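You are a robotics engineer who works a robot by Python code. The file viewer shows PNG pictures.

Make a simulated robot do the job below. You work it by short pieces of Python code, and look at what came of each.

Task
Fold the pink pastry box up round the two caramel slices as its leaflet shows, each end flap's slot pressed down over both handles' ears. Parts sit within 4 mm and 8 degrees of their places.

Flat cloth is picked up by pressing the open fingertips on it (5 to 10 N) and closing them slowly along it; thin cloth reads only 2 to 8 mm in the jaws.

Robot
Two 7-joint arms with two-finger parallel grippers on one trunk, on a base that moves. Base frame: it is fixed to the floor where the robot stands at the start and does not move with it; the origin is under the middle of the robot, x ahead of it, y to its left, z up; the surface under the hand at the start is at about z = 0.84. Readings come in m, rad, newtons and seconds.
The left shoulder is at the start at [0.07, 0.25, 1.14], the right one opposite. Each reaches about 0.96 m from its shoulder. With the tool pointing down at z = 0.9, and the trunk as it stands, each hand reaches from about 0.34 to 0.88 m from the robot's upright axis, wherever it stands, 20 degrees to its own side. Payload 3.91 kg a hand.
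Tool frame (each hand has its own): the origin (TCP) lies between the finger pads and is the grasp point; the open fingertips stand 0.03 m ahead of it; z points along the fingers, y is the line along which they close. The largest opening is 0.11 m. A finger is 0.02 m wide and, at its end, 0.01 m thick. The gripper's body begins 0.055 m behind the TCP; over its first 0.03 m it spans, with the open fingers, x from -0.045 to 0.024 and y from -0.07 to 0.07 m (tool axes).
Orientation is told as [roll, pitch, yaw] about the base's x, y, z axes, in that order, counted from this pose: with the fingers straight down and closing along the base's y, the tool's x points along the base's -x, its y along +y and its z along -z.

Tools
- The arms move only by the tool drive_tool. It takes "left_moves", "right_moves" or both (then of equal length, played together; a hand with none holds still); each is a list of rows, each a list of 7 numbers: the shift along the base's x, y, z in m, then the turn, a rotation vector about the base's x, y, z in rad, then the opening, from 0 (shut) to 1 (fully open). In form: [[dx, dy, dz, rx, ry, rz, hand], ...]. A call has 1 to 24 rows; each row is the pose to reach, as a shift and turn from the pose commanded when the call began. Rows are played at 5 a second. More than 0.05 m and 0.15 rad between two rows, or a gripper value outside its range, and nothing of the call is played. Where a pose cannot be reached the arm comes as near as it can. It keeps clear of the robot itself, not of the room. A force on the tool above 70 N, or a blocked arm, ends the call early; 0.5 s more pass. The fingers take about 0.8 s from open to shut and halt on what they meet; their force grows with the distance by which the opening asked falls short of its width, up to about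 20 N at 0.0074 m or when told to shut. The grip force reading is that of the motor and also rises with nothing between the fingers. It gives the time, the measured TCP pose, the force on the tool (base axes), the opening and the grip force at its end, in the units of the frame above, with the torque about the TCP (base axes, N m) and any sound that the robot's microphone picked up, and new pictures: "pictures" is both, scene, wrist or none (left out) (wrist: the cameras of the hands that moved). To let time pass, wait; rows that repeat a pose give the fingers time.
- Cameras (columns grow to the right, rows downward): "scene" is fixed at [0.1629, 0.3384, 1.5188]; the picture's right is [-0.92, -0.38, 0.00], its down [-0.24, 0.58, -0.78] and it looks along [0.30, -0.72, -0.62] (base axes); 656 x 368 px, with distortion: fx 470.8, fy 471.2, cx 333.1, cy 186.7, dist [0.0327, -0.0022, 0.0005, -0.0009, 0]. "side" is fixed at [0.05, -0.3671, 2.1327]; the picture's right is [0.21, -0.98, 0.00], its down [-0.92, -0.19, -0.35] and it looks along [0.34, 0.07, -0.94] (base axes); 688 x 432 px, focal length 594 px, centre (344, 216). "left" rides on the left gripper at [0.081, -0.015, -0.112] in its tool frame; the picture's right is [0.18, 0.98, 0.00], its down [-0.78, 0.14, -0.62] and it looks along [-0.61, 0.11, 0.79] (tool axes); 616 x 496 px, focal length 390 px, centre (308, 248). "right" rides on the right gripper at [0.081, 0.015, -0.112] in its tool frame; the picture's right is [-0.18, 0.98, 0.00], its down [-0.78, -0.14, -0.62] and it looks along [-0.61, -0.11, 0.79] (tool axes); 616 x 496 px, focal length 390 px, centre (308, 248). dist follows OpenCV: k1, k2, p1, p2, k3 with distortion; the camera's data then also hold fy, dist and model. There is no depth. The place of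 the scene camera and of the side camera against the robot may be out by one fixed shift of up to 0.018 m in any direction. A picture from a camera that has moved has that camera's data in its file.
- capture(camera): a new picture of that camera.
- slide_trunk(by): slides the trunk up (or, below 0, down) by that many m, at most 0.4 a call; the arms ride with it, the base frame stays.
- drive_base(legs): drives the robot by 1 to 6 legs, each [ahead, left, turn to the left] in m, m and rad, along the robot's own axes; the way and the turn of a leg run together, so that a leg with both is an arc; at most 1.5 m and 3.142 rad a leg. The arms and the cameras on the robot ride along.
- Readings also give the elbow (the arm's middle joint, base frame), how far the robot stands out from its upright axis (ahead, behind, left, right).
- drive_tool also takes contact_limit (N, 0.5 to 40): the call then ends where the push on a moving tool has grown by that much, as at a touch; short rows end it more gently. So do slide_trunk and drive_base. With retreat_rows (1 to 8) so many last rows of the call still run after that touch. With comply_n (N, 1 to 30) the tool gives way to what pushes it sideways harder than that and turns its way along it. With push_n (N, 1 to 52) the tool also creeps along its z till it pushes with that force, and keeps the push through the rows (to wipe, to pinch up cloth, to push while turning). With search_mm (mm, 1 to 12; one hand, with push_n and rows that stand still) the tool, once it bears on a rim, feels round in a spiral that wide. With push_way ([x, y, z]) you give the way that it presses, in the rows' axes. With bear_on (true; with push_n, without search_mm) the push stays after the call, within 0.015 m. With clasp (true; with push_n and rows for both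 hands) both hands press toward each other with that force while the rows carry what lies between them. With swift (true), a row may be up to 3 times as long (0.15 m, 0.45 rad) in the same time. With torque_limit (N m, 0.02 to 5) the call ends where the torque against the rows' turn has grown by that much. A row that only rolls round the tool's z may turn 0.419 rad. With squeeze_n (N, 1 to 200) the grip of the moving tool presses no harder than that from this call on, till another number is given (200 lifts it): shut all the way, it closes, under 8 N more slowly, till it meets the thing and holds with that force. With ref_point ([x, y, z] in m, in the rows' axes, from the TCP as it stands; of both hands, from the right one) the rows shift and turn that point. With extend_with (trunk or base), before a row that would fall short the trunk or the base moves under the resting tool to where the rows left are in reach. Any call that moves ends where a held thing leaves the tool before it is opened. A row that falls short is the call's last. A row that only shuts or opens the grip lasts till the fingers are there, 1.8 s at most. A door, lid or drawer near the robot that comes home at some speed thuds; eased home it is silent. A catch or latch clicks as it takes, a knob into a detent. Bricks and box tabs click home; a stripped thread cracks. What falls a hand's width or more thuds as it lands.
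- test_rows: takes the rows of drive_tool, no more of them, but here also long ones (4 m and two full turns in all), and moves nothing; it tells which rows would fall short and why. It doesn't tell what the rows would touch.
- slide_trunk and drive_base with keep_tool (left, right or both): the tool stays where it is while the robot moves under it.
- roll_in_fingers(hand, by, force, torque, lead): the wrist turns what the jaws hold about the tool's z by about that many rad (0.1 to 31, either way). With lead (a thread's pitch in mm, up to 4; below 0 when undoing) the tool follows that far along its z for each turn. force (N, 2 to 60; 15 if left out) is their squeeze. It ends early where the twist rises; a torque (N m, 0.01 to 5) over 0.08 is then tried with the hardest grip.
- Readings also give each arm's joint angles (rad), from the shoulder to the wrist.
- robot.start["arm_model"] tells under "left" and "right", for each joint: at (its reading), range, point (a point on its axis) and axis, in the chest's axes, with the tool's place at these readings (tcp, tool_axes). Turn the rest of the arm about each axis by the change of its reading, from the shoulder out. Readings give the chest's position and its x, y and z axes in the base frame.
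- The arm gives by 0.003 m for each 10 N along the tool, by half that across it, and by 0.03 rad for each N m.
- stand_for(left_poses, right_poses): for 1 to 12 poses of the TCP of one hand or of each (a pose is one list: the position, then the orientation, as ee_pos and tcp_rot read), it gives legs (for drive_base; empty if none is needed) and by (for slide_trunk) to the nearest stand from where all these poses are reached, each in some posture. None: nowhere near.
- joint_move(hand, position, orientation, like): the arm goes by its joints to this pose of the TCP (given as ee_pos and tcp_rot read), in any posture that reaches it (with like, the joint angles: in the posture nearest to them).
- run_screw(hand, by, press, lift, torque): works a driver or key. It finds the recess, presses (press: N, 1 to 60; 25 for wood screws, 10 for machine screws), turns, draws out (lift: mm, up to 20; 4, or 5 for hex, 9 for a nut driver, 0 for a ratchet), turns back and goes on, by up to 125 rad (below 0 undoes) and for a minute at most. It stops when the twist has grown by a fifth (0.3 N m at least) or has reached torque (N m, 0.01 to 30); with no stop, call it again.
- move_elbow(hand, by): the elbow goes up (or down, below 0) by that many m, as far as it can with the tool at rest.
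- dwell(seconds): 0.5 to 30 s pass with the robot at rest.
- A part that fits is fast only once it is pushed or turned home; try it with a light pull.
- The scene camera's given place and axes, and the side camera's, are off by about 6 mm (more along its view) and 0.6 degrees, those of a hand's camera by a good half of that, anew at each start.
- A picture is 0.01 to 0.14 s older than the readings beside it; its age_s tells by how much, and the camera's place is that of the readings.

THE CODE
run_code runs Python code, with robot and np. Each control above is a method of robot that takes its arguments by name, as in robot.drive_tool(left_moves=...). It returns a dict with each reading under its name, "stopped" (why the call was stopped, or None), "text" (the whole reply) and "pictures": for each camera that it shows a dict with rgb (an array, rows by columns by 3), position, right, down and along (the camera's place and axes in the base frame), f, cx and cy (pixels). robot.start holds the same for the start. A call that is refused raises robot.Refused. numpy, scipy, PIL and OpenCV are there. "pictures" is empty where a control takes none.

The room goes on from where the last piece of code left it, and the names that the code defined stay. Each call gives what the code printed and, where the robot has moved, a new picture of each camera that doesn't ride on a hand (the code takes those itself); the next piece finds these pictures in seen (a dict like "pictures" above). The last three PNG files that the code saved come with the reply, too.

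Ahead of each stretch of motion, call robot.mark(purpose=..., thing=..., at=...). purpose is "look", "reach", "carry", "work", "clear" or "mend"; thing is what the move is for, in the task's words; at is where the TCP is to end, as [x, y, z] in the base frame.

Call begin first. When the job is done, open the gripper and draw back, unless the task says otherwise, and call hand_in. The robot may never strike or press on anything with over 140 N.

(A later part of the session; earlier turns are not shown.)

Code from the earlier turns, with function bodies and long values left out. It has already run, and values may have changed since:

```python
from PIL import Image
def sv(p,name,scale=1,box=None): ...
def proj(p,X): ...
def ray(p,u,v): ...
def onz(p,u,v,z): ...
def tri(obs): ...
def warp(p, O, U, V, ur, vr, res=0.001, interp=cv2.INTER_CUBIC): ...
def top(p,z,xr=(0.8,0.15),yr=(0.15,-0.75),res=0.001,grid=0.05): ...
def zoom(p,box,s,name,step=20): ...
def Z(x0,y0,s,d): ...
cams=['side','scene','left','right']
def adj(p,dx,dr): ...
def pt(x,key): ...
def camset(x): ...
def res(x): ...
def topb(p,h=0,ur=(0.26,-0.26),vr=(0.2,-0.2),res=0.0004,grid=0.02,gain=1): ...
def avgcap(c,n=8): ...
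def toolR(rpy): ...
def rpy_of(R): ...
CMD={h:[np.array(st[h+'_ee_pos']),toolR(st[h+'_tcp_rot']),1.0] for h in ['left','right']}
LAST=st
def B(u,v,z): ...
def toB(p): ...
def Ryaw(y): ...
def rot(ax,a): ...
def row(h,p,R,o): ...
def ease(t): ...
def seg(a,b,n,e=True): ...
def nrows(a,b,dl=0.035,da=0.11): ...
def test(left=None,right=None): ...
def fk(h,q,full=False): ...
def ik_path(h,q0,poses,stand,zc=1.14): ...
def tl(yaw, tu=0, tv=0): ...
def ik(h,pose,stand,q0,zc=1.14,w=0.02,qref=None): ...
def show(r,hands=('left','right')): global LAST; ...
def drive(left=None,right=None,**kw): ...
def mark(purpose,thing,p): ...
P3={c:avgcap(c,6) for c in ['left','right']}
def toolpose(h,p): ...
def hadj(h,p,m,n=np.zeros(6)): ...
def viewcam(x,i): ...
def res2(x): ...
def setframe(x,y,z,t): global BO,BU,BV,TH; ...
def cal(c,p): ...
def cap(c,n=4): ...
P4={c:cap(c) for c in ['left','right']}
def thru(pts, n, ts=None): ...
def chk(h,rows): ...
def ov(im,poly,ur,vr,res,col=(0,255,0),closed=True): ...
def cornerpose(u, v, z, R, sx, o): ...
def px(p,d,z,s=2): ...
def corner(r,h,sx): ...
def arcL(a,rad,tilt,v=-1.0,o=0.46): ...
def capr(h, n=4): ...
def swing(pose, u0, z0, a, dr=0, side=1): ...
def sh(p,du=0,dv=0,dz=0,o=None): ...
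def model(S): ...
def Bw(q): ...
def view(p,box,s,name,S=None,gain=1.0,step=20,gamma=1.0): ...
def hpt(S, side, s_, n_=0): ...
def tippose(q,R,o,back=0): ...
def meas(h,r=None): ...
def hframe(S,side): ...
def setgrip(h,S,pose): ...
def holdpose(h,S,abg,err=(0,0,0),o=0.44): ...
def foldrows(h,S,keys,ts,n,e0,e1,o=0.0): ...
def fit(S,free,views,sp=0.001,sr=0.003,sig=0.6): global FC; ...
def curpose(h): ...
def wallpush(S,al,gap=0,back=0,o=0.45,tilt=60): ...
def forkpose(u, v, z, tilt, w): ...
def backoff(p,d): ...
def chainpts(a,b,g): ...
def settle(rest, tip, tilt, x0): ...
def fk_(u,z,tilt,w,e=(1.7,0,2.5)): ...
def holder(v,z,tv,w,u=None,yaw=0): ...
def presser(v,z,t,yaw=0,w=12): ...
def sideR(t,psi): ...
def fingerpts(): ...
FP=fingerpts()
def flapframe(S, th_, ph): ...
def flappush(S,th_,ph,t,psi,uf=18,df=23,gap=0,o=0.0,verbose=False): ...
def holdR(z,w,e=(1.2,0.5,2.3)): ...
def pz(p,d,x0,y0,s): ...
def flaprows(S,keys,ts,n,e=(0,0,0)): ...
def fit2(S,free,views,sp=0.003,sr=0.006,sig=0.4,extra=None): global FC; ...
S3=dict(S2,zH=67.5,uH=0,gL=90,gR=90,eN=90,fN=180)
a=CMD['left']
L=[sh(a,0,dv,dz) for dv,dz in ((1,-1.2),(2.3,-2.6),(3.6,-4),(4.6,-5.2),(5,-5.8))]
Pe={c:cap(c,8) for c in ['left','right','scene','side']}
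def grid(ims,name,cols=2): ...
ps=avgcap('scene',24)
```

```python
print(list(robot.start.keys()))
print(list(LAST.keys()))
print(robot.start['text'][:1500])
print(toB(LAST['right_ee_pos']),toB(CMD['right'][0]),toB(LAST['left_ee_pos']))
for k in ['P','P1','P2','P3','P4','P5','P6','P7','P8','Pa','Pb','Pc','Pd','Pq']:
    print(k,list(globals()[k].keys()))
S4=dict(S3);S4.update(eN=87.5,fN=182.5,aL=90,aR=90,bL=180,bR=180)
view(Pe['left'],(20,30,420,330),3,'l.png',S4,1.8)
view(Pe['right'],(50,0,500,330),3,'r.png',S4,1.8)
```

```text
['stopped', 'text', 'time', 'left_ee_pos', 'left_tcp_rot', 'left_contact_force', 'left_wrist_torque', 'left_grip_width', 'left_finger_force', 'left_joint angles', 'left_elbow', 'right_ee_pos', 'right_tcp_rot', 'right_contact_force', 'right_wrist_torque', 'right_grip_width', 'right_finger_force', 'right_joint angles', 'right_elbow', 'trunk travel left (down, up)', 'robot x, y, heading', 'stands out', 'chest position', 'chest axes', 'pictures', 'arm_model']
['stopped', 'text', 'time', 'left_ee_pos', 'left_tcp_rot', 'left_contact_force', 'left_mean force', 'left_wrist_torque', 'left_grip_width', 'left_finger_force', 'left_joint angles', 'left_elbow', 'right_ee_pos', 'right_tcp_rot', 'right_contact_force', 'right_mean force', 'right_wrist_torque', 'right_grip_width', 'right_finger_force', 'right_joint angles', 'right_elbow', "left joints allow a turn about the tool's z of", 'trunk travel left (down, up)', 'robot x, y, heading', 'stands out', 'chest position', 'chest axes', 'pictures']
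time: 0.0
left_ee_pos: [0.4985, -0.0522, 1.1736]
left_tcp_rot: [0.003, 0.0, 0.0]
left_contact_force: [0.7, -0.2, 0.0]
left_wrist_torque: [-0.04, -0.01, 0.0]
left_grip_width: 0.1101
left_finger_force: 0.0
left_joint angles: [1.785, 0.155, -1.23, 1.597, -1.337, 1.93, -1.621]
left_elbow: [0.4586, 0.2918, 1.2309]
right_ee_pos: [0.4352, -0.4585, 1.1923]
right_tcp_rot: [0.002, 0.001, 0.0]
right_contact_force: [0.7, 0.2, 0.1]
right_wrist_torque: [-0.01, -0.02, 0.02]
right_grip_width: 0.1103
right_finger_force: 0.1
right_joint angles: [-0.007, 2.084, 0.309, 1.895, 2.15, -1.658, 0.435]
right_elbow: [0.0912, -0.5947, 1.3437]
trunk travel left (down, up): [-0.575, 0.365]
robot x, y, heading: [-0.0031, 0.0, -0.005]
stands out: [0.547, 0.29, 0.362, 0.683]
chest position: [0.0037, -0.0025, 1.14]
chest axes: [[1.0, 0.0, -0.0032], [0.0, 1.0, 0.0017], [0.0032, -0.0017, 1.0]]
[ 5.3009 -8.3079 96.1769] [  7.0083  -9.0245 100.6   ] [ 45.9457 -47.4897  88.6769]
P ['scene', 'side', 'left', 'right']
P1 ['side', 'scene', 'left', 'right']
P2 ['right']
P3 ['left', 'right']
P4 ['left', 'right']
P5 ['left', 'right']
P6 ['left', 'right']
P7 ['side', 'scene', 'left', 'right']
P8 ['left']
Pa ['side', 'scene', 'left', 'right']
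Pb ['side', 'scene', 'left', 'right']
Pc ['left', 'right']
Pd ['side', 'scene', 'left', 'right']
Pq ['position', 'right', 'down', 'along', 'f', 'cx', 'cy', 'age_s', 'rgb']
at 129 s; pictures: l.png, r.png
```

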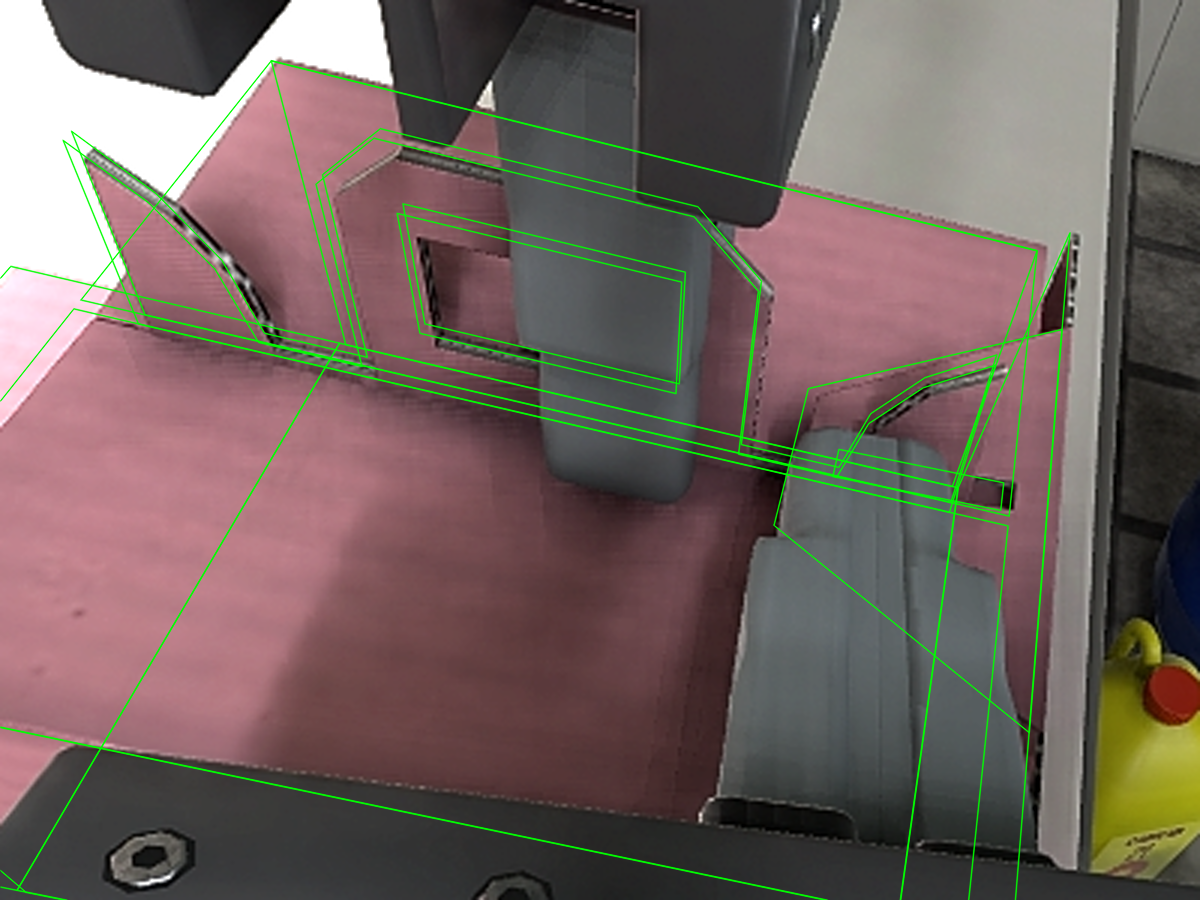

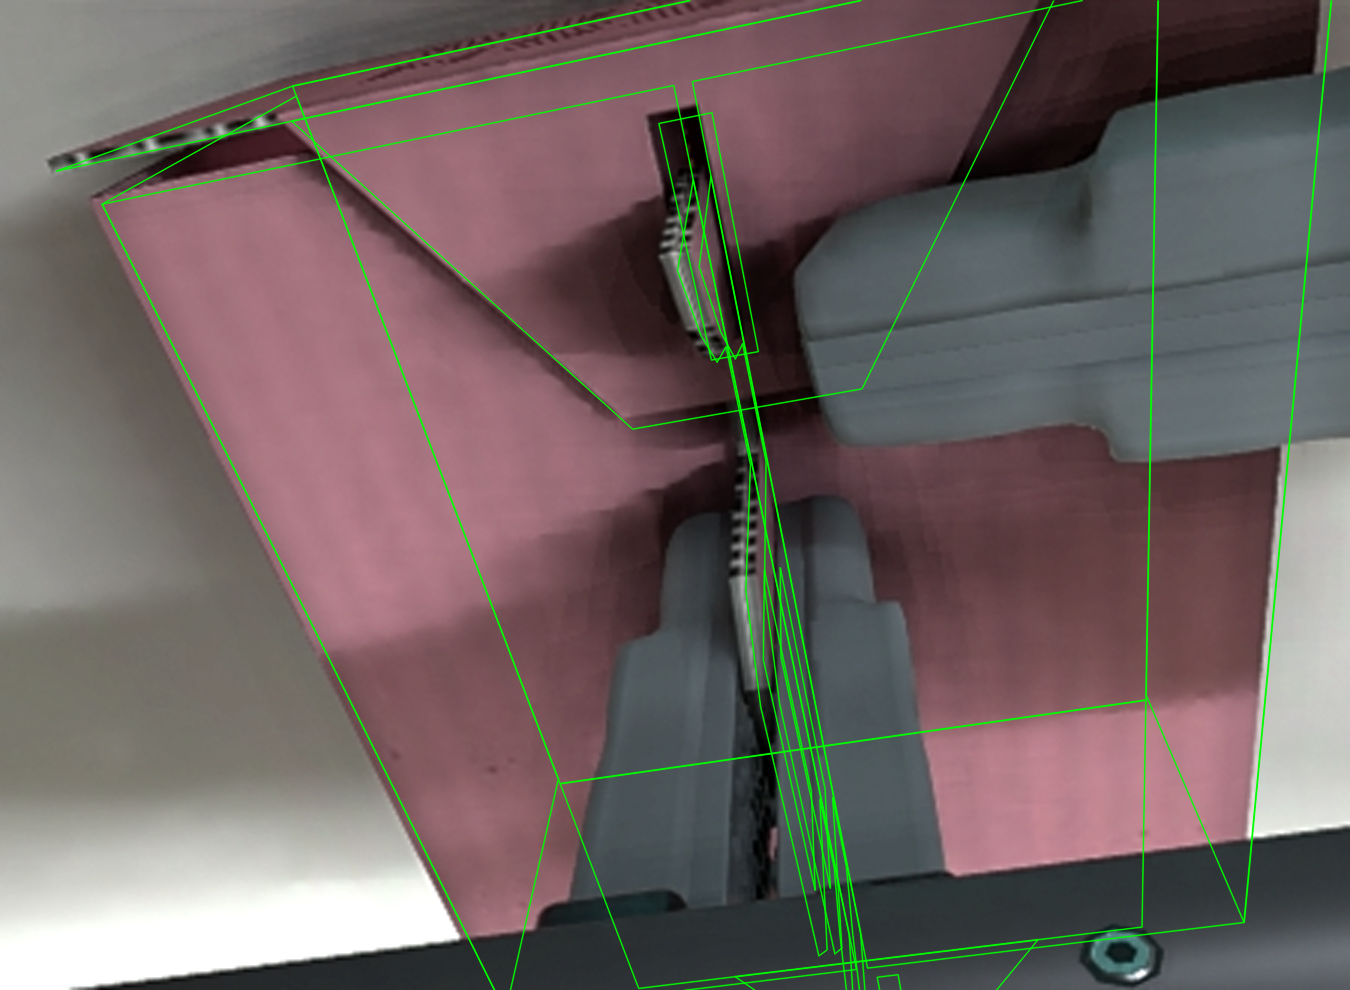

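```python
p0=CMD['left']
rows=[sh(p0,0,d,0) for d in (0.8,1.8,2.8,3.7,4.3,4.3,4.3,4.3)]
mark('work','end flap',rows[-1][0])
r=drive(left=rows)
show(r,['right']);print(r['text'])
Pe={c:cap(c,6) for c in ['left','right']}
view(Pe['left'],(150,50,450,280),4,'l.png',None,1.8)
view(Pe['right'],(50,0,450,200),3,'r.png',None,1.8)
```

```text
t 130.4 stopped: None
left B [ 47.4 -42.2  87.4] z [-0.942  0.084 -0.326] y [-0.089 -0.996  0.002] F [ 0.47 -0.16 12.6 ] T [ 0.011 -0.31   0.02 ] w 0.0 g 6.9 q [ 1.91  0.66 -2.41  1.98 -2.26 -0.42  0.57]
  > left_mean force: [-0.58, 0.24, 13.33]
  > right_mean force: [-0.43, -0.22, -0.62]
  > left joints allow a turn about the tool's z of: [4.014, -2.618]
   left err [ 1.5  1.  -1.3] [ 0.003 -0.003 -0.004]
t 130.4 stopped: None
right B [ 5.2 -8.3 95.7] z [-0.001 -0.001 -1.   ] y [ 1.    -0.005 -0.001] F [-0.   -0.32 -0.7 ] T [-0.07  -0.019 -0.02 ] w 0.0029 g 20.1 q [ 2.09  0.12 -2.25  1.66  2.13 -1.    1.18]
  > left_mean force: [-0.58, 0.24, 13.33]
  > right_mean force: [-0.43, -0.22, -0.62]
  > left joints allow a turn about the tool's z of: [4.014, -2.618]
time: 130.4
left_ee_pos: [0.3754, -0.229, 0.9405]
left_tcp_rot: [0.007, 1.239, 1.339]
left_contact_force: [0.0, 0.5, 12.6]
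left_mean force: [-0.58, 0.24, 13.33]
left_wrist_torque: [-0.29, 0.11, 0.02]
left_grip_width: 0.0
left_finger_force: 6.9
left_joint angles: [1.908, 0.661, -2.409, 1.976, -2.26, -0.419, 0.569]
left_elbow: [0.3787, 0.2331, 1.2355]
right_ee_pos: [0.3939, -0.2799, 0.9488]
right_tcp_rot: [-0.001, 0.001, -0.323]
right_contact_force: [-0.3, 0.1, -0.7]
right_mean force: [-0.43, -0.22, -0.62]
right_wrist_torque: [-0.04, -0.06, -0.02]
right_grip_width: 0.0029
right_finger_force: 20.1
right_joint angles: [2.093, 0.124, -2.248, 1.663, 2.128, -1.0, 1.18]
right_elbow: [0.1683, -0.5073, 1.3326]
left joints allow a turn about the tool's z of: [4.014, -2.618]
trunk travel left (down, up): [-0.578, 0.362]
robot x, y, heading: [-0.1372, -0.1041, -0.333]
stands out: [0.614, 0.29, 0.571, 0.357]
chest position: [-0.1331, -0.1021, 1.1428]
chest axes: [[0.9457, -0.3251, -0.0037], [0.3251, 0.9457, -0.0009], [0.0038, -0.0004, 1.0]]
at 130 s; pictures: scene, side, l.png, r.png
```

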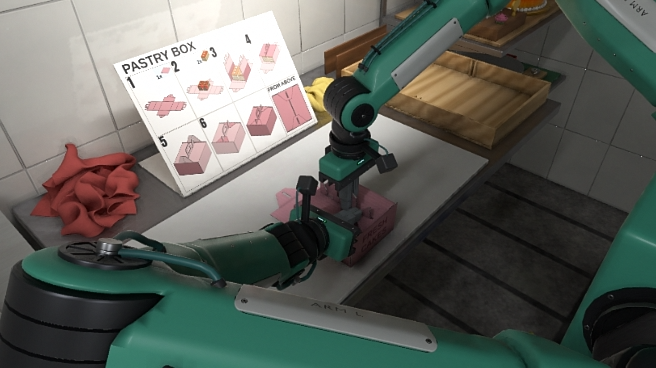

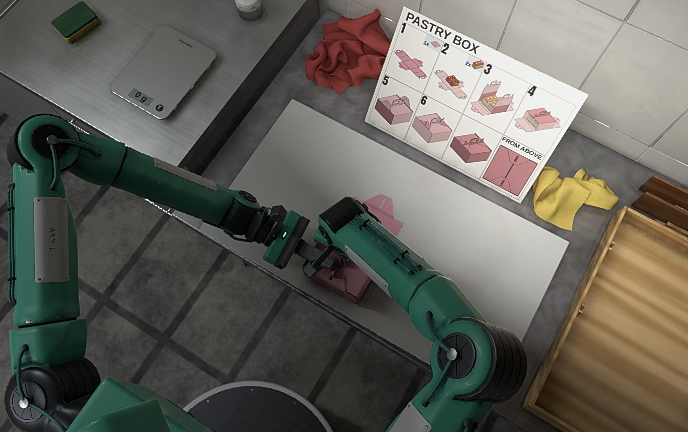

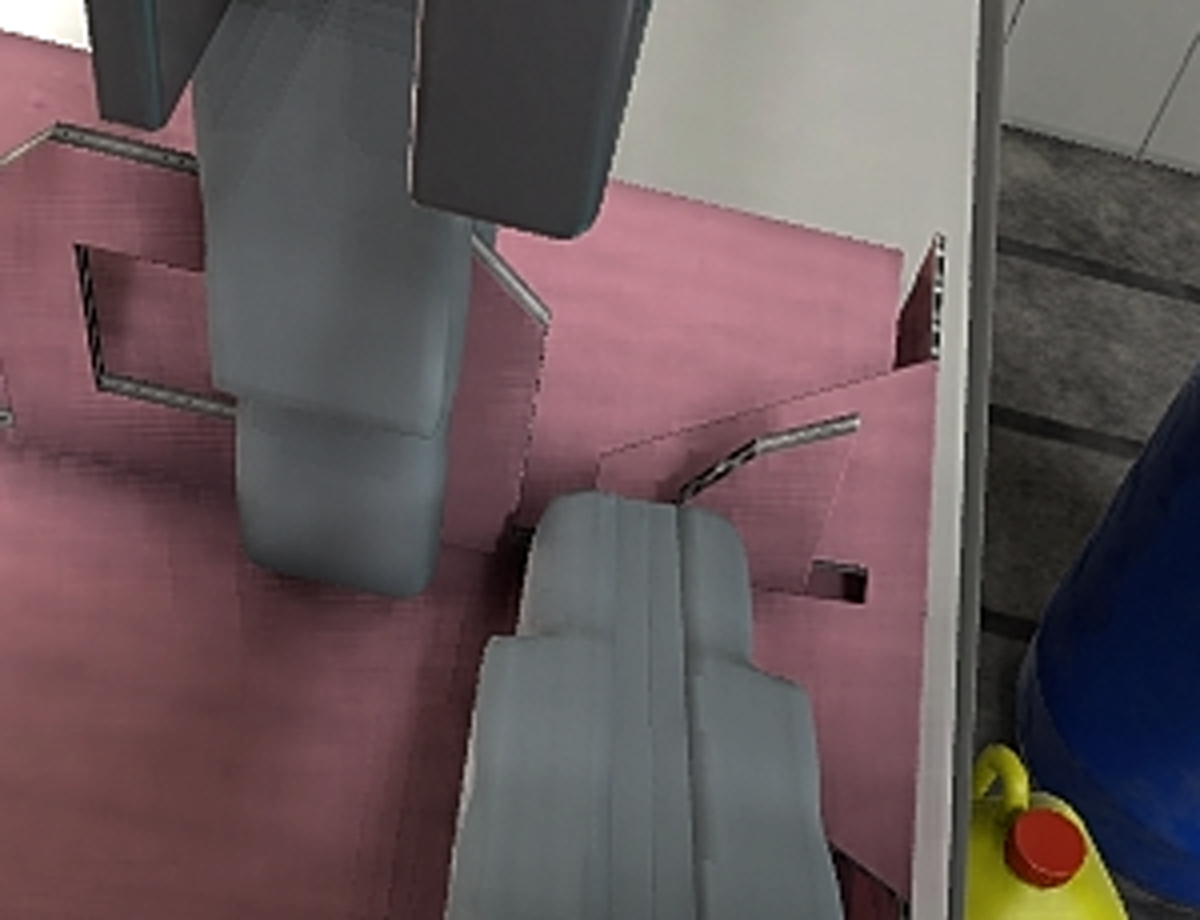

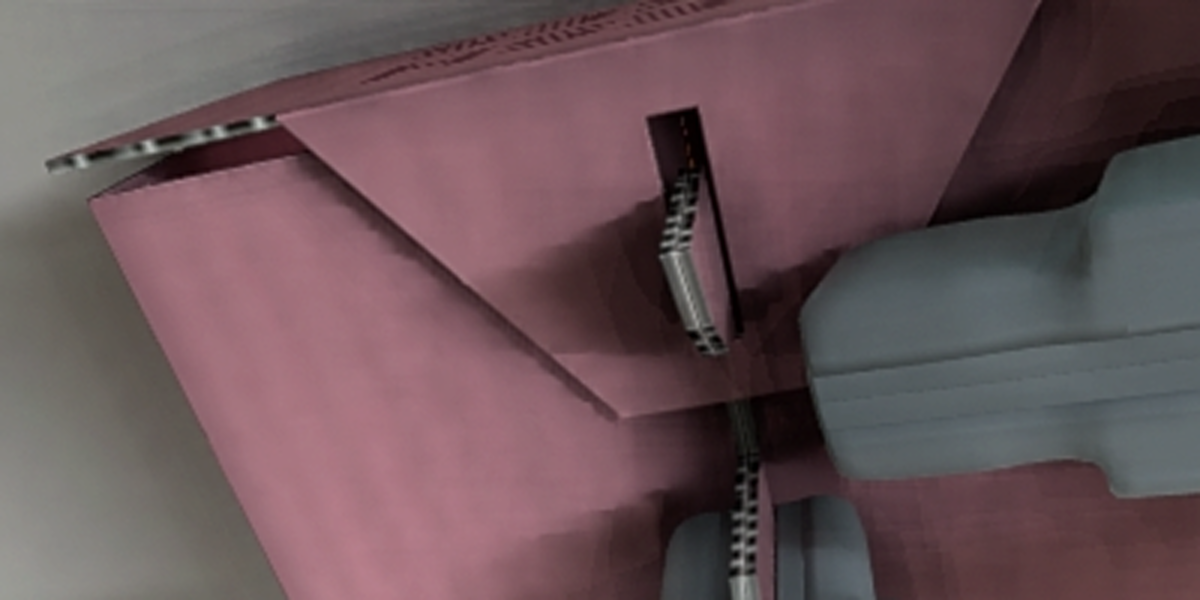

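```python
p0=CMD['left']
rows=[sh(p0,0,-a,d) for a,d in ((0.7,1.5),(1.8,3.5),(3,5.5),(4,7.5),(4.5,8.5),(4.5,8.5),(4.5,8.5),(4.5,8.5))]
mark('work','end flap',rows[-1][0])
r=drive(left=rows)
show(r,['right'])
Pf={c:cap(c,6) for c in ['left','right']}
view(Pf['left'],(150,50,450,280),4,'l.png',None,1.8)
view(Pf['right'],(50,0,450,200),3,'r.png',None,1.8)
```

```text
t 132.1 stopped: None
left B [ 47.1 -48.1  92. ] z [-0.937  0.087 -0.338] y [-0.094 -0.996  0.003] F [0.86 0.34 0.5 ] T [-0.019  0.038  0.02 ] w 0.0 g 6.6 q [ 1.92  0.67 -2.41  2.   -2.26 -0.4   0.57]
  > left_mean force: [0.06, -0.08, 0.64]
  > right_mean force: [-1.02, 0.55, 1.54]
  > left joints allow a turn about the tool's z of: [4.014, -2.618]
   left err [ 1.2 -0.4 -5.2] [0.004 0.01  0.001]
t 132.1 stopped: None
right B [ 4.7 -8.9 98.1] z [-0.001 -0.001 -1.   ] y [ 1.    -0.005 -0.001] F [ 0.15 -0.79  1.4 ] T [-0.038  0.045  0.03 ] w 0.0029 g 20.3 q [ 2.1   0.13 -2.25  1.66  2.13 -1.    1.18]
  > left_mean force: [0.06, -0.08, 0.64]
  > right_mean force: [-1.02, 0.55, 1.54]
  > left joints allow a turn about the tool's z of: [4.014, -2.618]
at 132 s; pictures: scene, side, l.png, r.png
```

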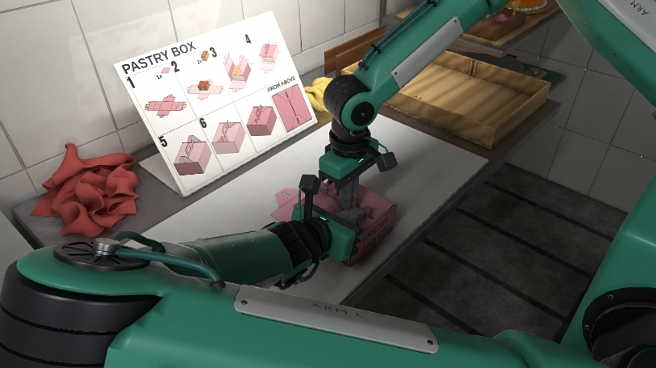

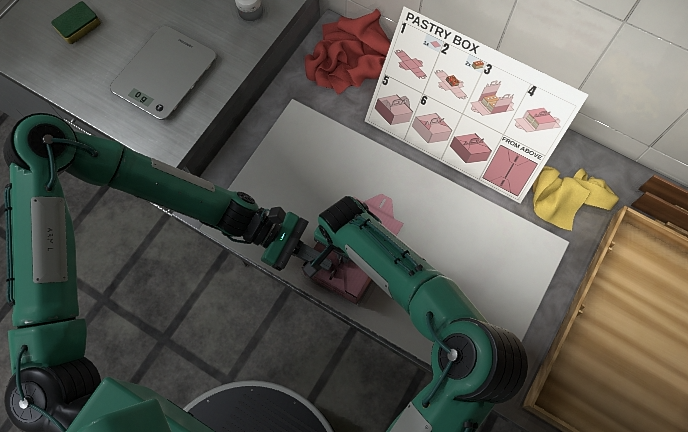

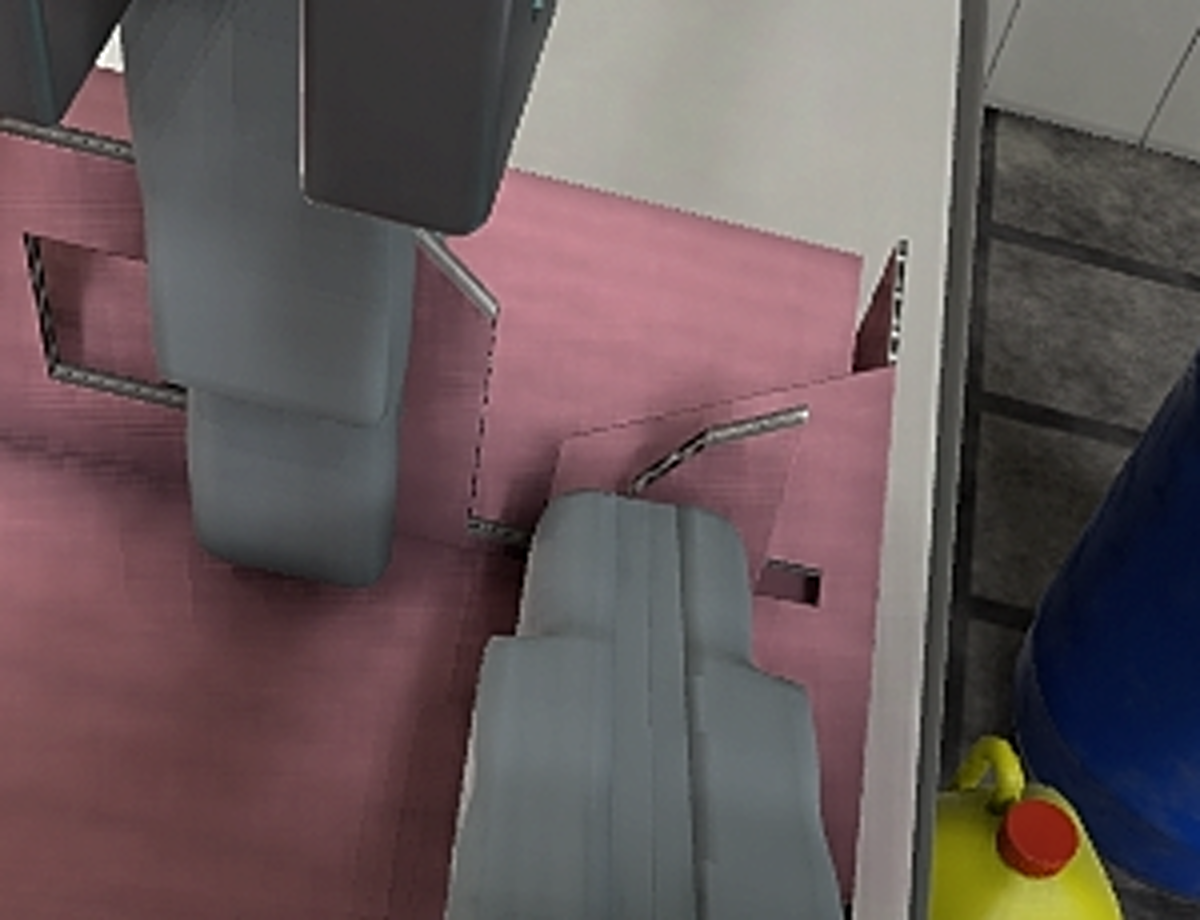

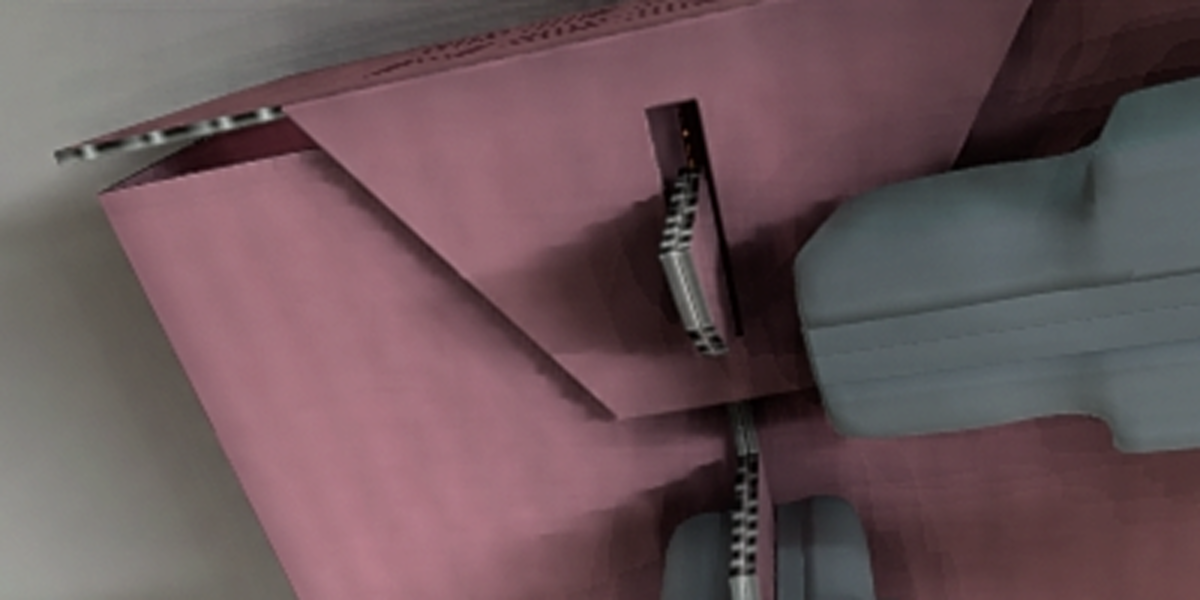

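```python
p0=CMD['left']
rows=[sh(p0,0,-a,d) for a,d in ((0.3,1.5),(0.8,3.5),(1.3,5.5),(1.5,6.5),(1.5,6.5),(1.5,6.5),(1.5,6.5))]
mark('clear','end flap',rows[-1][0])
r=drive(left=rows)
show(r,['right'])
Pg={c:cap(c,6) for c in ['left','right']}
view(Pg['left'],(150,50,450,280),4,'l.png',None,1.8)
view(Pg['right'],(50,0,450,200),3,'r.png',None,1.8)
```

```text
t 133.6 stopped: None
left B [ 46.2 -49.4  99.6] z [-0.937  0.085 -0.338] y [-0.092 -0.996  0.003] F [-0.35 -0.41  1.1 ] T [ 0.009 -0.003  0.02 ] w 0.0 g 7.0 q [ 1.94  0.67 -2.41  2.01 -2.25 -0.4   0.58]
  > left_mean force: [-0.21, 0.16, 0.43]
  > right_mean force: [-0.25, -0.02, 1.26]
  > left joints allow a turn about the tool's z of: [4.014, -2.618]
   left err [ 0.2 -0.2 -4.1] [ 0.004  0.01  -0.001]
t 133.6 stopped: None
right B [ 4.5 -9.  97.8] z [-0.001 -0.001 -1.   ] y [ 1.    -0.005 -0.001] F [-0.41  0.03  0.8 ] T [-0.051 -0.025  0.   ] w 0.0029 g 20.0 q [ 2.1   0.13 -2.25  1.66  2.13 -1.    1.18]
  > left_mean force: [-0.21, 0.16, 0.43]
  > right_mean force: [-0.25, -0.02, 1.26]
  > left joints allow a turn about the tool's z of: [4.014, -2.618]
at 134 s; pictures: scene, side, l.png, r.png
```

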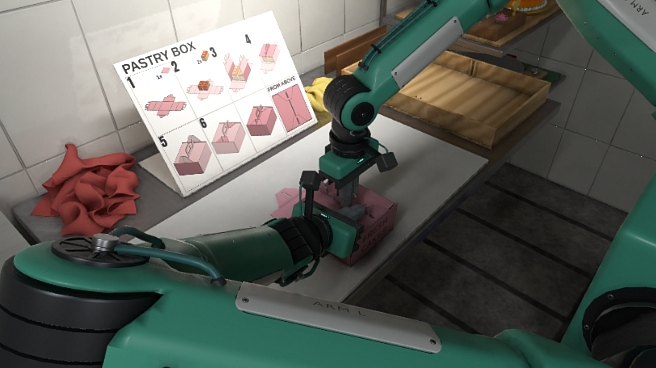

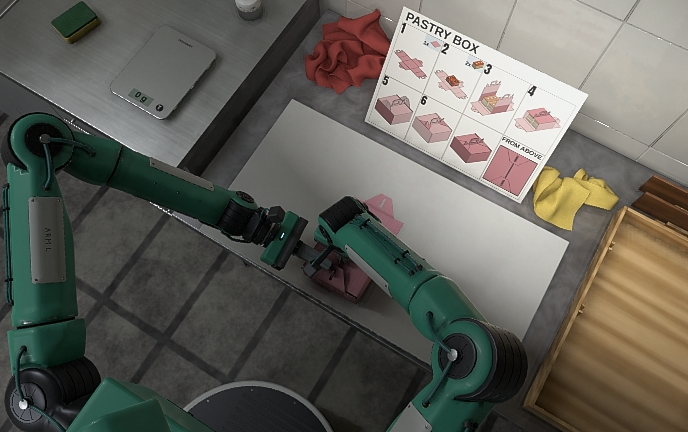

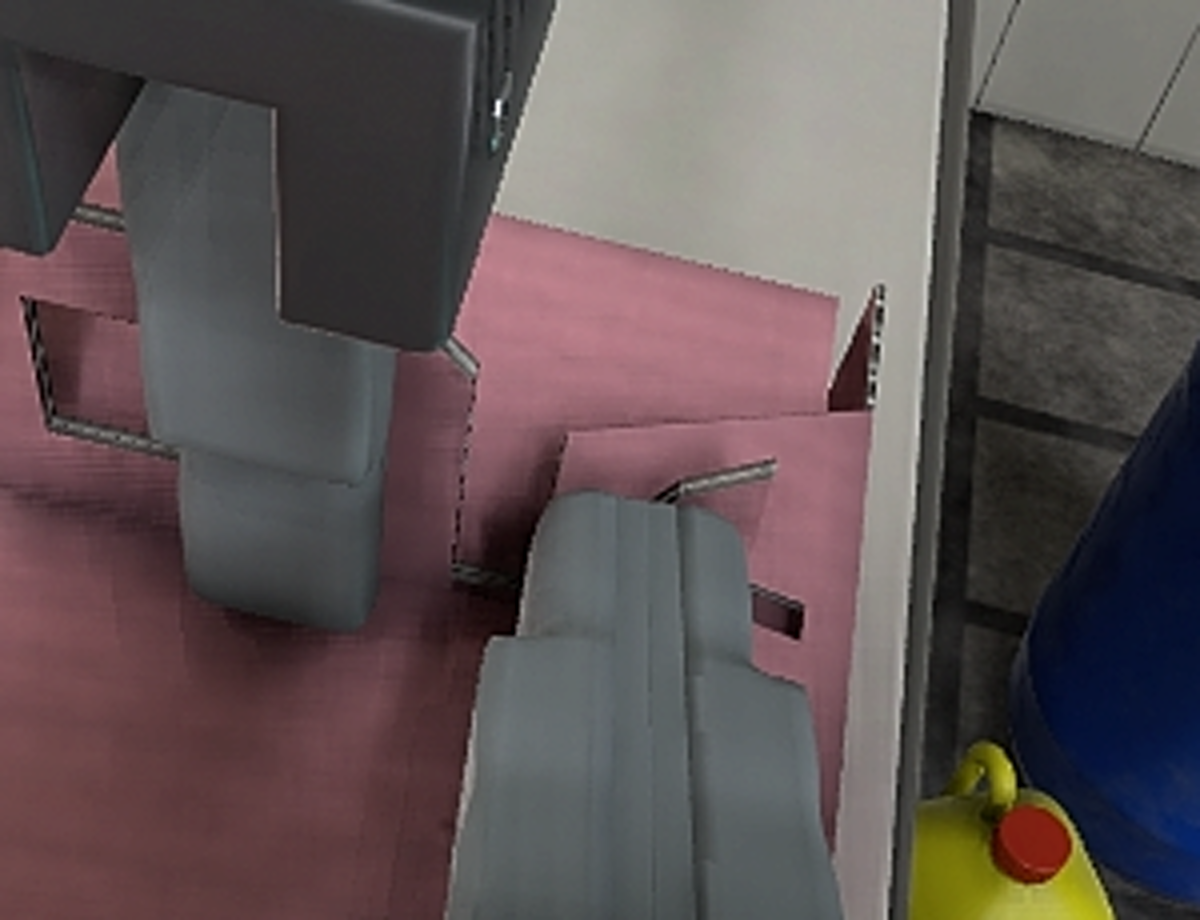

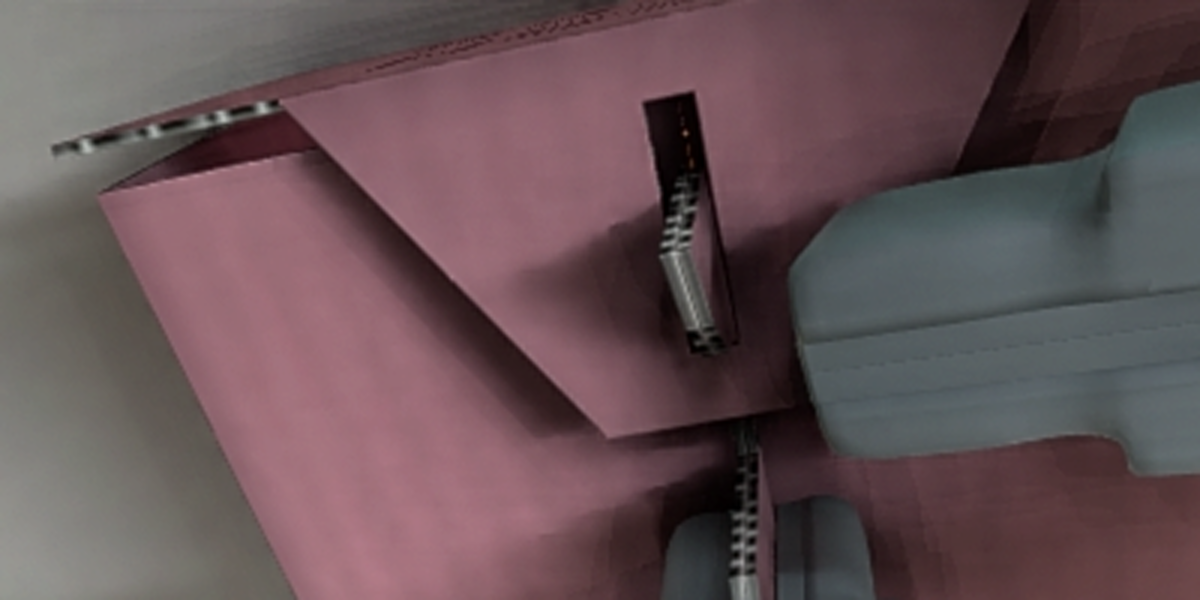

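```python
ims=[]
for k,c in [('P3','left'),('P4','left'),('P5','right'),('P6','left'),('P7','left'),('P7','right')]:
    ims.append(Image.fromarray(globals()[k][c]['rgb']))
grid(ims,'a.png',3)
ims=[]
for k,c in [('P8','left'),('Pa','left'),('Pb','left'),('Pb','right'),('Pc','left'),('Pd','left')]:
    ims.append(Image.fromarray(globals()[k][c]['rgb']))
grid(ims,'b.png',3)
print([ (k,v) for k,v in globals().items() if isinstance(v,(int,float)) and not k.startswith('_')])
```

```text
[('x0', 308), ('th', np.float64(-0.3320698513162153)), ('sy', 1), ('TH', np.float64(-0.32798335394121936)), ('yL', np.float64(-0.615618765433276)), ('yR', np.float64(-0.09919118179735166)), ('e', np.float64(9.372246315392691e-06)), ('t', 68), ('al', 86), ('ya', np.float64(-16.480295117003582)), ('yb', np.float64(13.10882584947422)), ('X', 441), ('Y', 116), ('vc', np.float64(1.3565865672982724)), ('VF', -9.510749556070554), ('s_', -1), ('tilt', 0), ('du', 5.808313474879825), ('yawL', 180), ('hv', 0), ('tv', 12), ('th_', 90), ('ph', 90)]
at 134 s; pictures: a.png, b.png
```

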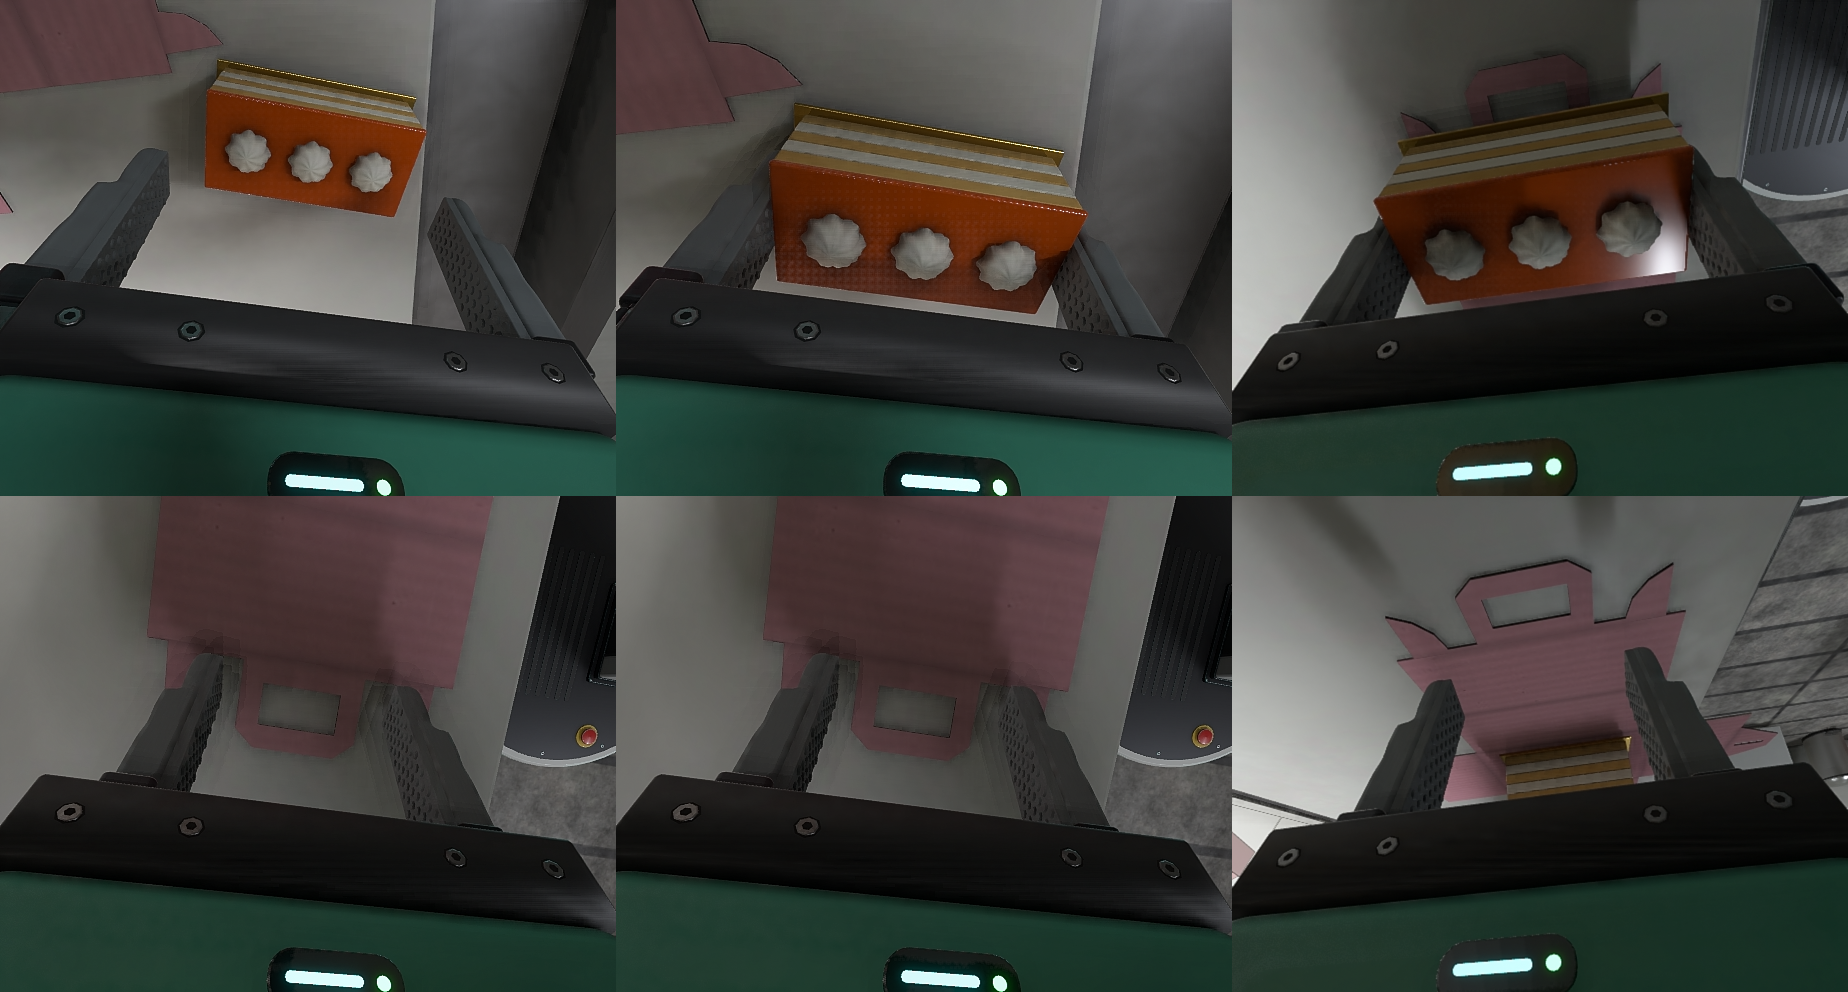

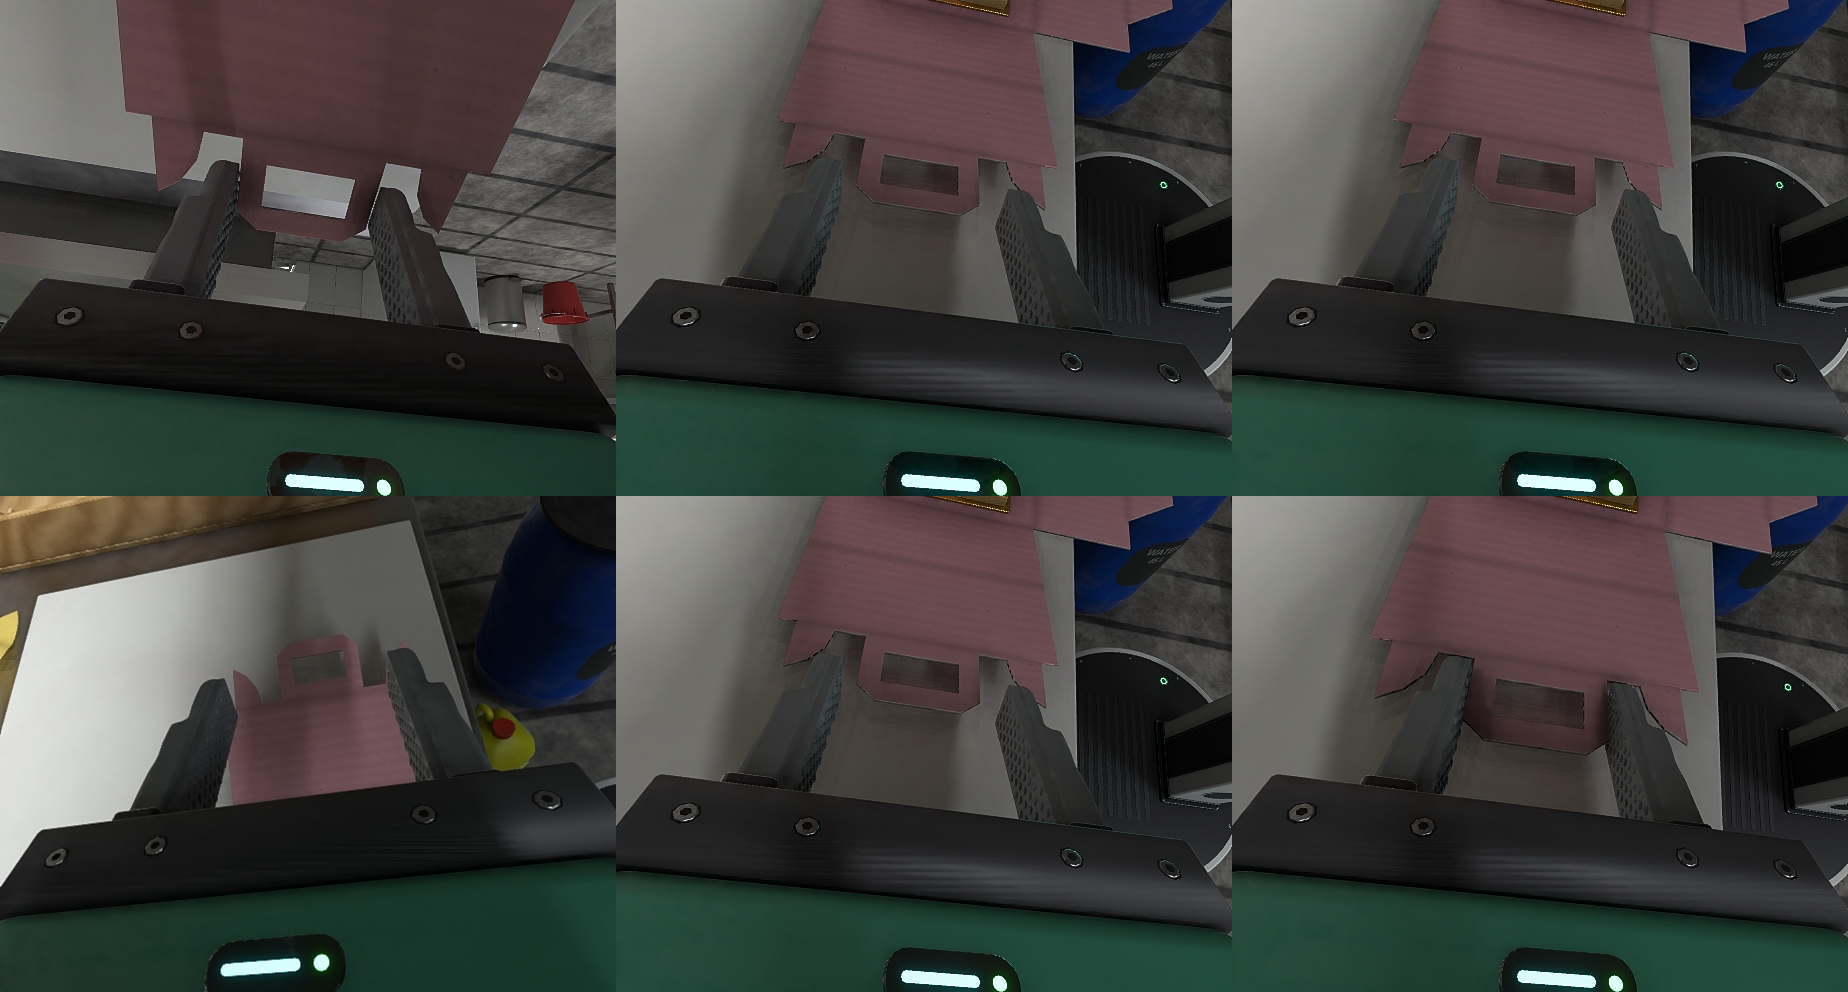

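```python
def ray_(p,uv):
    d=np.array(p['along'])+np.array(p['right'])*(uv[0]-p['cx'])/p['f']+np.array(p['down'])*(uv[1]-p['cy'])/p['f'];return np.array(p['position']),d/np.linalg.norm(d)
def tri_(obs):
    A=np.zeros((3,3));b=np.zeros(3)
    for p,uv in obs:
        o,d=ray_(p,uv);Q=np.eye(3)-np.outer(d,d);A+=Q;b+=Q@o
    return toB(np.linalg.solve(A,b))
for a,b in [((208,91),(154,163)),((425,130),(470,213)),((310,160),(306,255)),((218,61),(179,104)),((415,99),(447,153))]:
    print(tri_([(P3['left'],a),(P4['left'],b)]).round(1))
print(robot.start['arm_model']['right'])
```

```text
[229.6  68.9  47.4]
[324.8  99.5  41.3]
[269.7 103.9  51.3]
[226.4  65.9   3.9]
[330.2 100.1  -5.6]
{'at': [-0.00663, 2.08322, 0.30892, 1.89613, 2.15094, -1.65736, 0.43424], 'range': [[-1.15192, 2.96706], [-0.40143, 2.56563], [-2.56563, 2.56563], [0.03491, 2.51327], [-2.86234, 2.86234], [-2.00713, 2.00713], [-3.00197, 3.00197]], 'point': [[0.0663, -0.1724, 0.0008], [0.0663, -0.248, 0.001], [0.0665, -0.3525, 0.06], [0.086, -0.5933, 0.2029], [0.1991, -0.5591, 0.2246], [0.4263, -0.4535, 0.2474], [0.4266, -0.4536, 0.1924]], 'axis': [[0.0, -1.0, 0.0017], [-1.0, 0.0, 0.0034], [0.0017, -0.8707, 0.4917], [-0.3012, 0.4685, 0.8305], [0.903, 0.42, 0.0906], [0.4214, -0.9069, 0.0043], [0.0055, -0.0022, -1.0]], 'slides': [False, False, False, False, False, False, False], 'tcp': [0.4273, -0.4539, 0.0574], 'tool_axes': [[-1.0, -0.0008, -0.0055], [-0.0008, 1.0, -0.0022], [0.0055, -0.0022, -1.0]]}
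at 134 s; pictures: none, as the robot has not moved
```

```python
def pp(d,x0,y0,s): return {k:np.array([x0+X/s-.5,y0+Y/s-.5]) for k,(X,Y) in d.items()}
oL=pp({('w',-1,-1):(838,297),('ew',-1,-1):(879,288),('fb',-1,-1):(870,412),('ft',-1,-1):(568,435),('s0',-1,-1):(805,607),('s0',1,-1):(800,640),('ear',1,-1):(775,470),('ch',1,-1):(473,377),('hroot',1,-1):(452,578),('hole1',1,1):(21,298),('hole0',1,1):(47,428)},150,50,4)
oR=pp({('w',-1,-1):(101,193),('ew',-1,-1):(53,152),('fb',-1,-1):(281,102),('ft',-1,-1):(609,438),('s0',-1,-1):(643,102),('s0',1,-1):(694,92),('s1',-1,-1):(690,353),('s1',1,-1):(738,344),('ear',-1,-1):(668,251)},50,0,3)
S5=dict(S3);S5.update(eN=86.5,fN=165,zH=68.2,uH=0,dz=0.7)
S5=fit2(S5,['du','dv','yaw','eN','fN','zH','dz'],[(Pg['left'],oL),(Pg['right'],oR)])
view(Pg['left'],(150,50,450,280),4,'l.png',S5,1.8)
view(Pg['right'],(50,0,450,200),3,'r.png',S5,1.8)
print(FP.shape,FP.min(0),FP.max(0))
for z in sorted(set(np.round(FP[:,2],0)))[::-3][:14]:
    q=FP[np.round(FP[:,2],0)==z];print(z,q[:,0].min(),q[:,0].max(),q[:,1].min(),q[:,1].max())
```

```text
rms 0.74 {'du': '5.7+-2.2', 'dv': '1.4+-2.2', 'yaw': '0.7+-0.3', 'eN': '86.8+-0.1', 'fN': '166.0+-0.5', 'zH': '68.0+-0.3', 'dz': '-2.4+-2.2'} [-0.1  0.   0.  -0.3 -1.7 -0.5  0.1 -0.  -0.   1.8 -0.3  0.4]
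(1566, 3) [-10.  -16.5 -55. ] [10.  16.5 30. ]
30.0 -10.0 10.000000000000018 -10.5 10.500000000000018
27.0 -10.0 10.0 -10.5 10.5
24.0 -10.0 10.0 -10.5 10.5
21.0 -10.0 10.0 -10.5 10.5
18.0 -10.0 10.0 -10.5 10.5
15.0 -10.0 10.0 -10.5 10.5
12.0 -10.0 10.0 -10.5 10.5
9.0 -10.0 10.0 -16.5 16.5
6.0 -10.0 10.0 -16.5 16.5
3.0 -10.0 10.0 -16.5 16.5
0.0 -10.0 10.0 -16.5 16.5
-3.0 -10.0 10.0 -16.5 16.5
-6.0 -10.0 10.0 -16.5 16.5
-9.0 -10.0 10.0 -16.5 16.5
at 134 s; pictures: l.png, r.png
```

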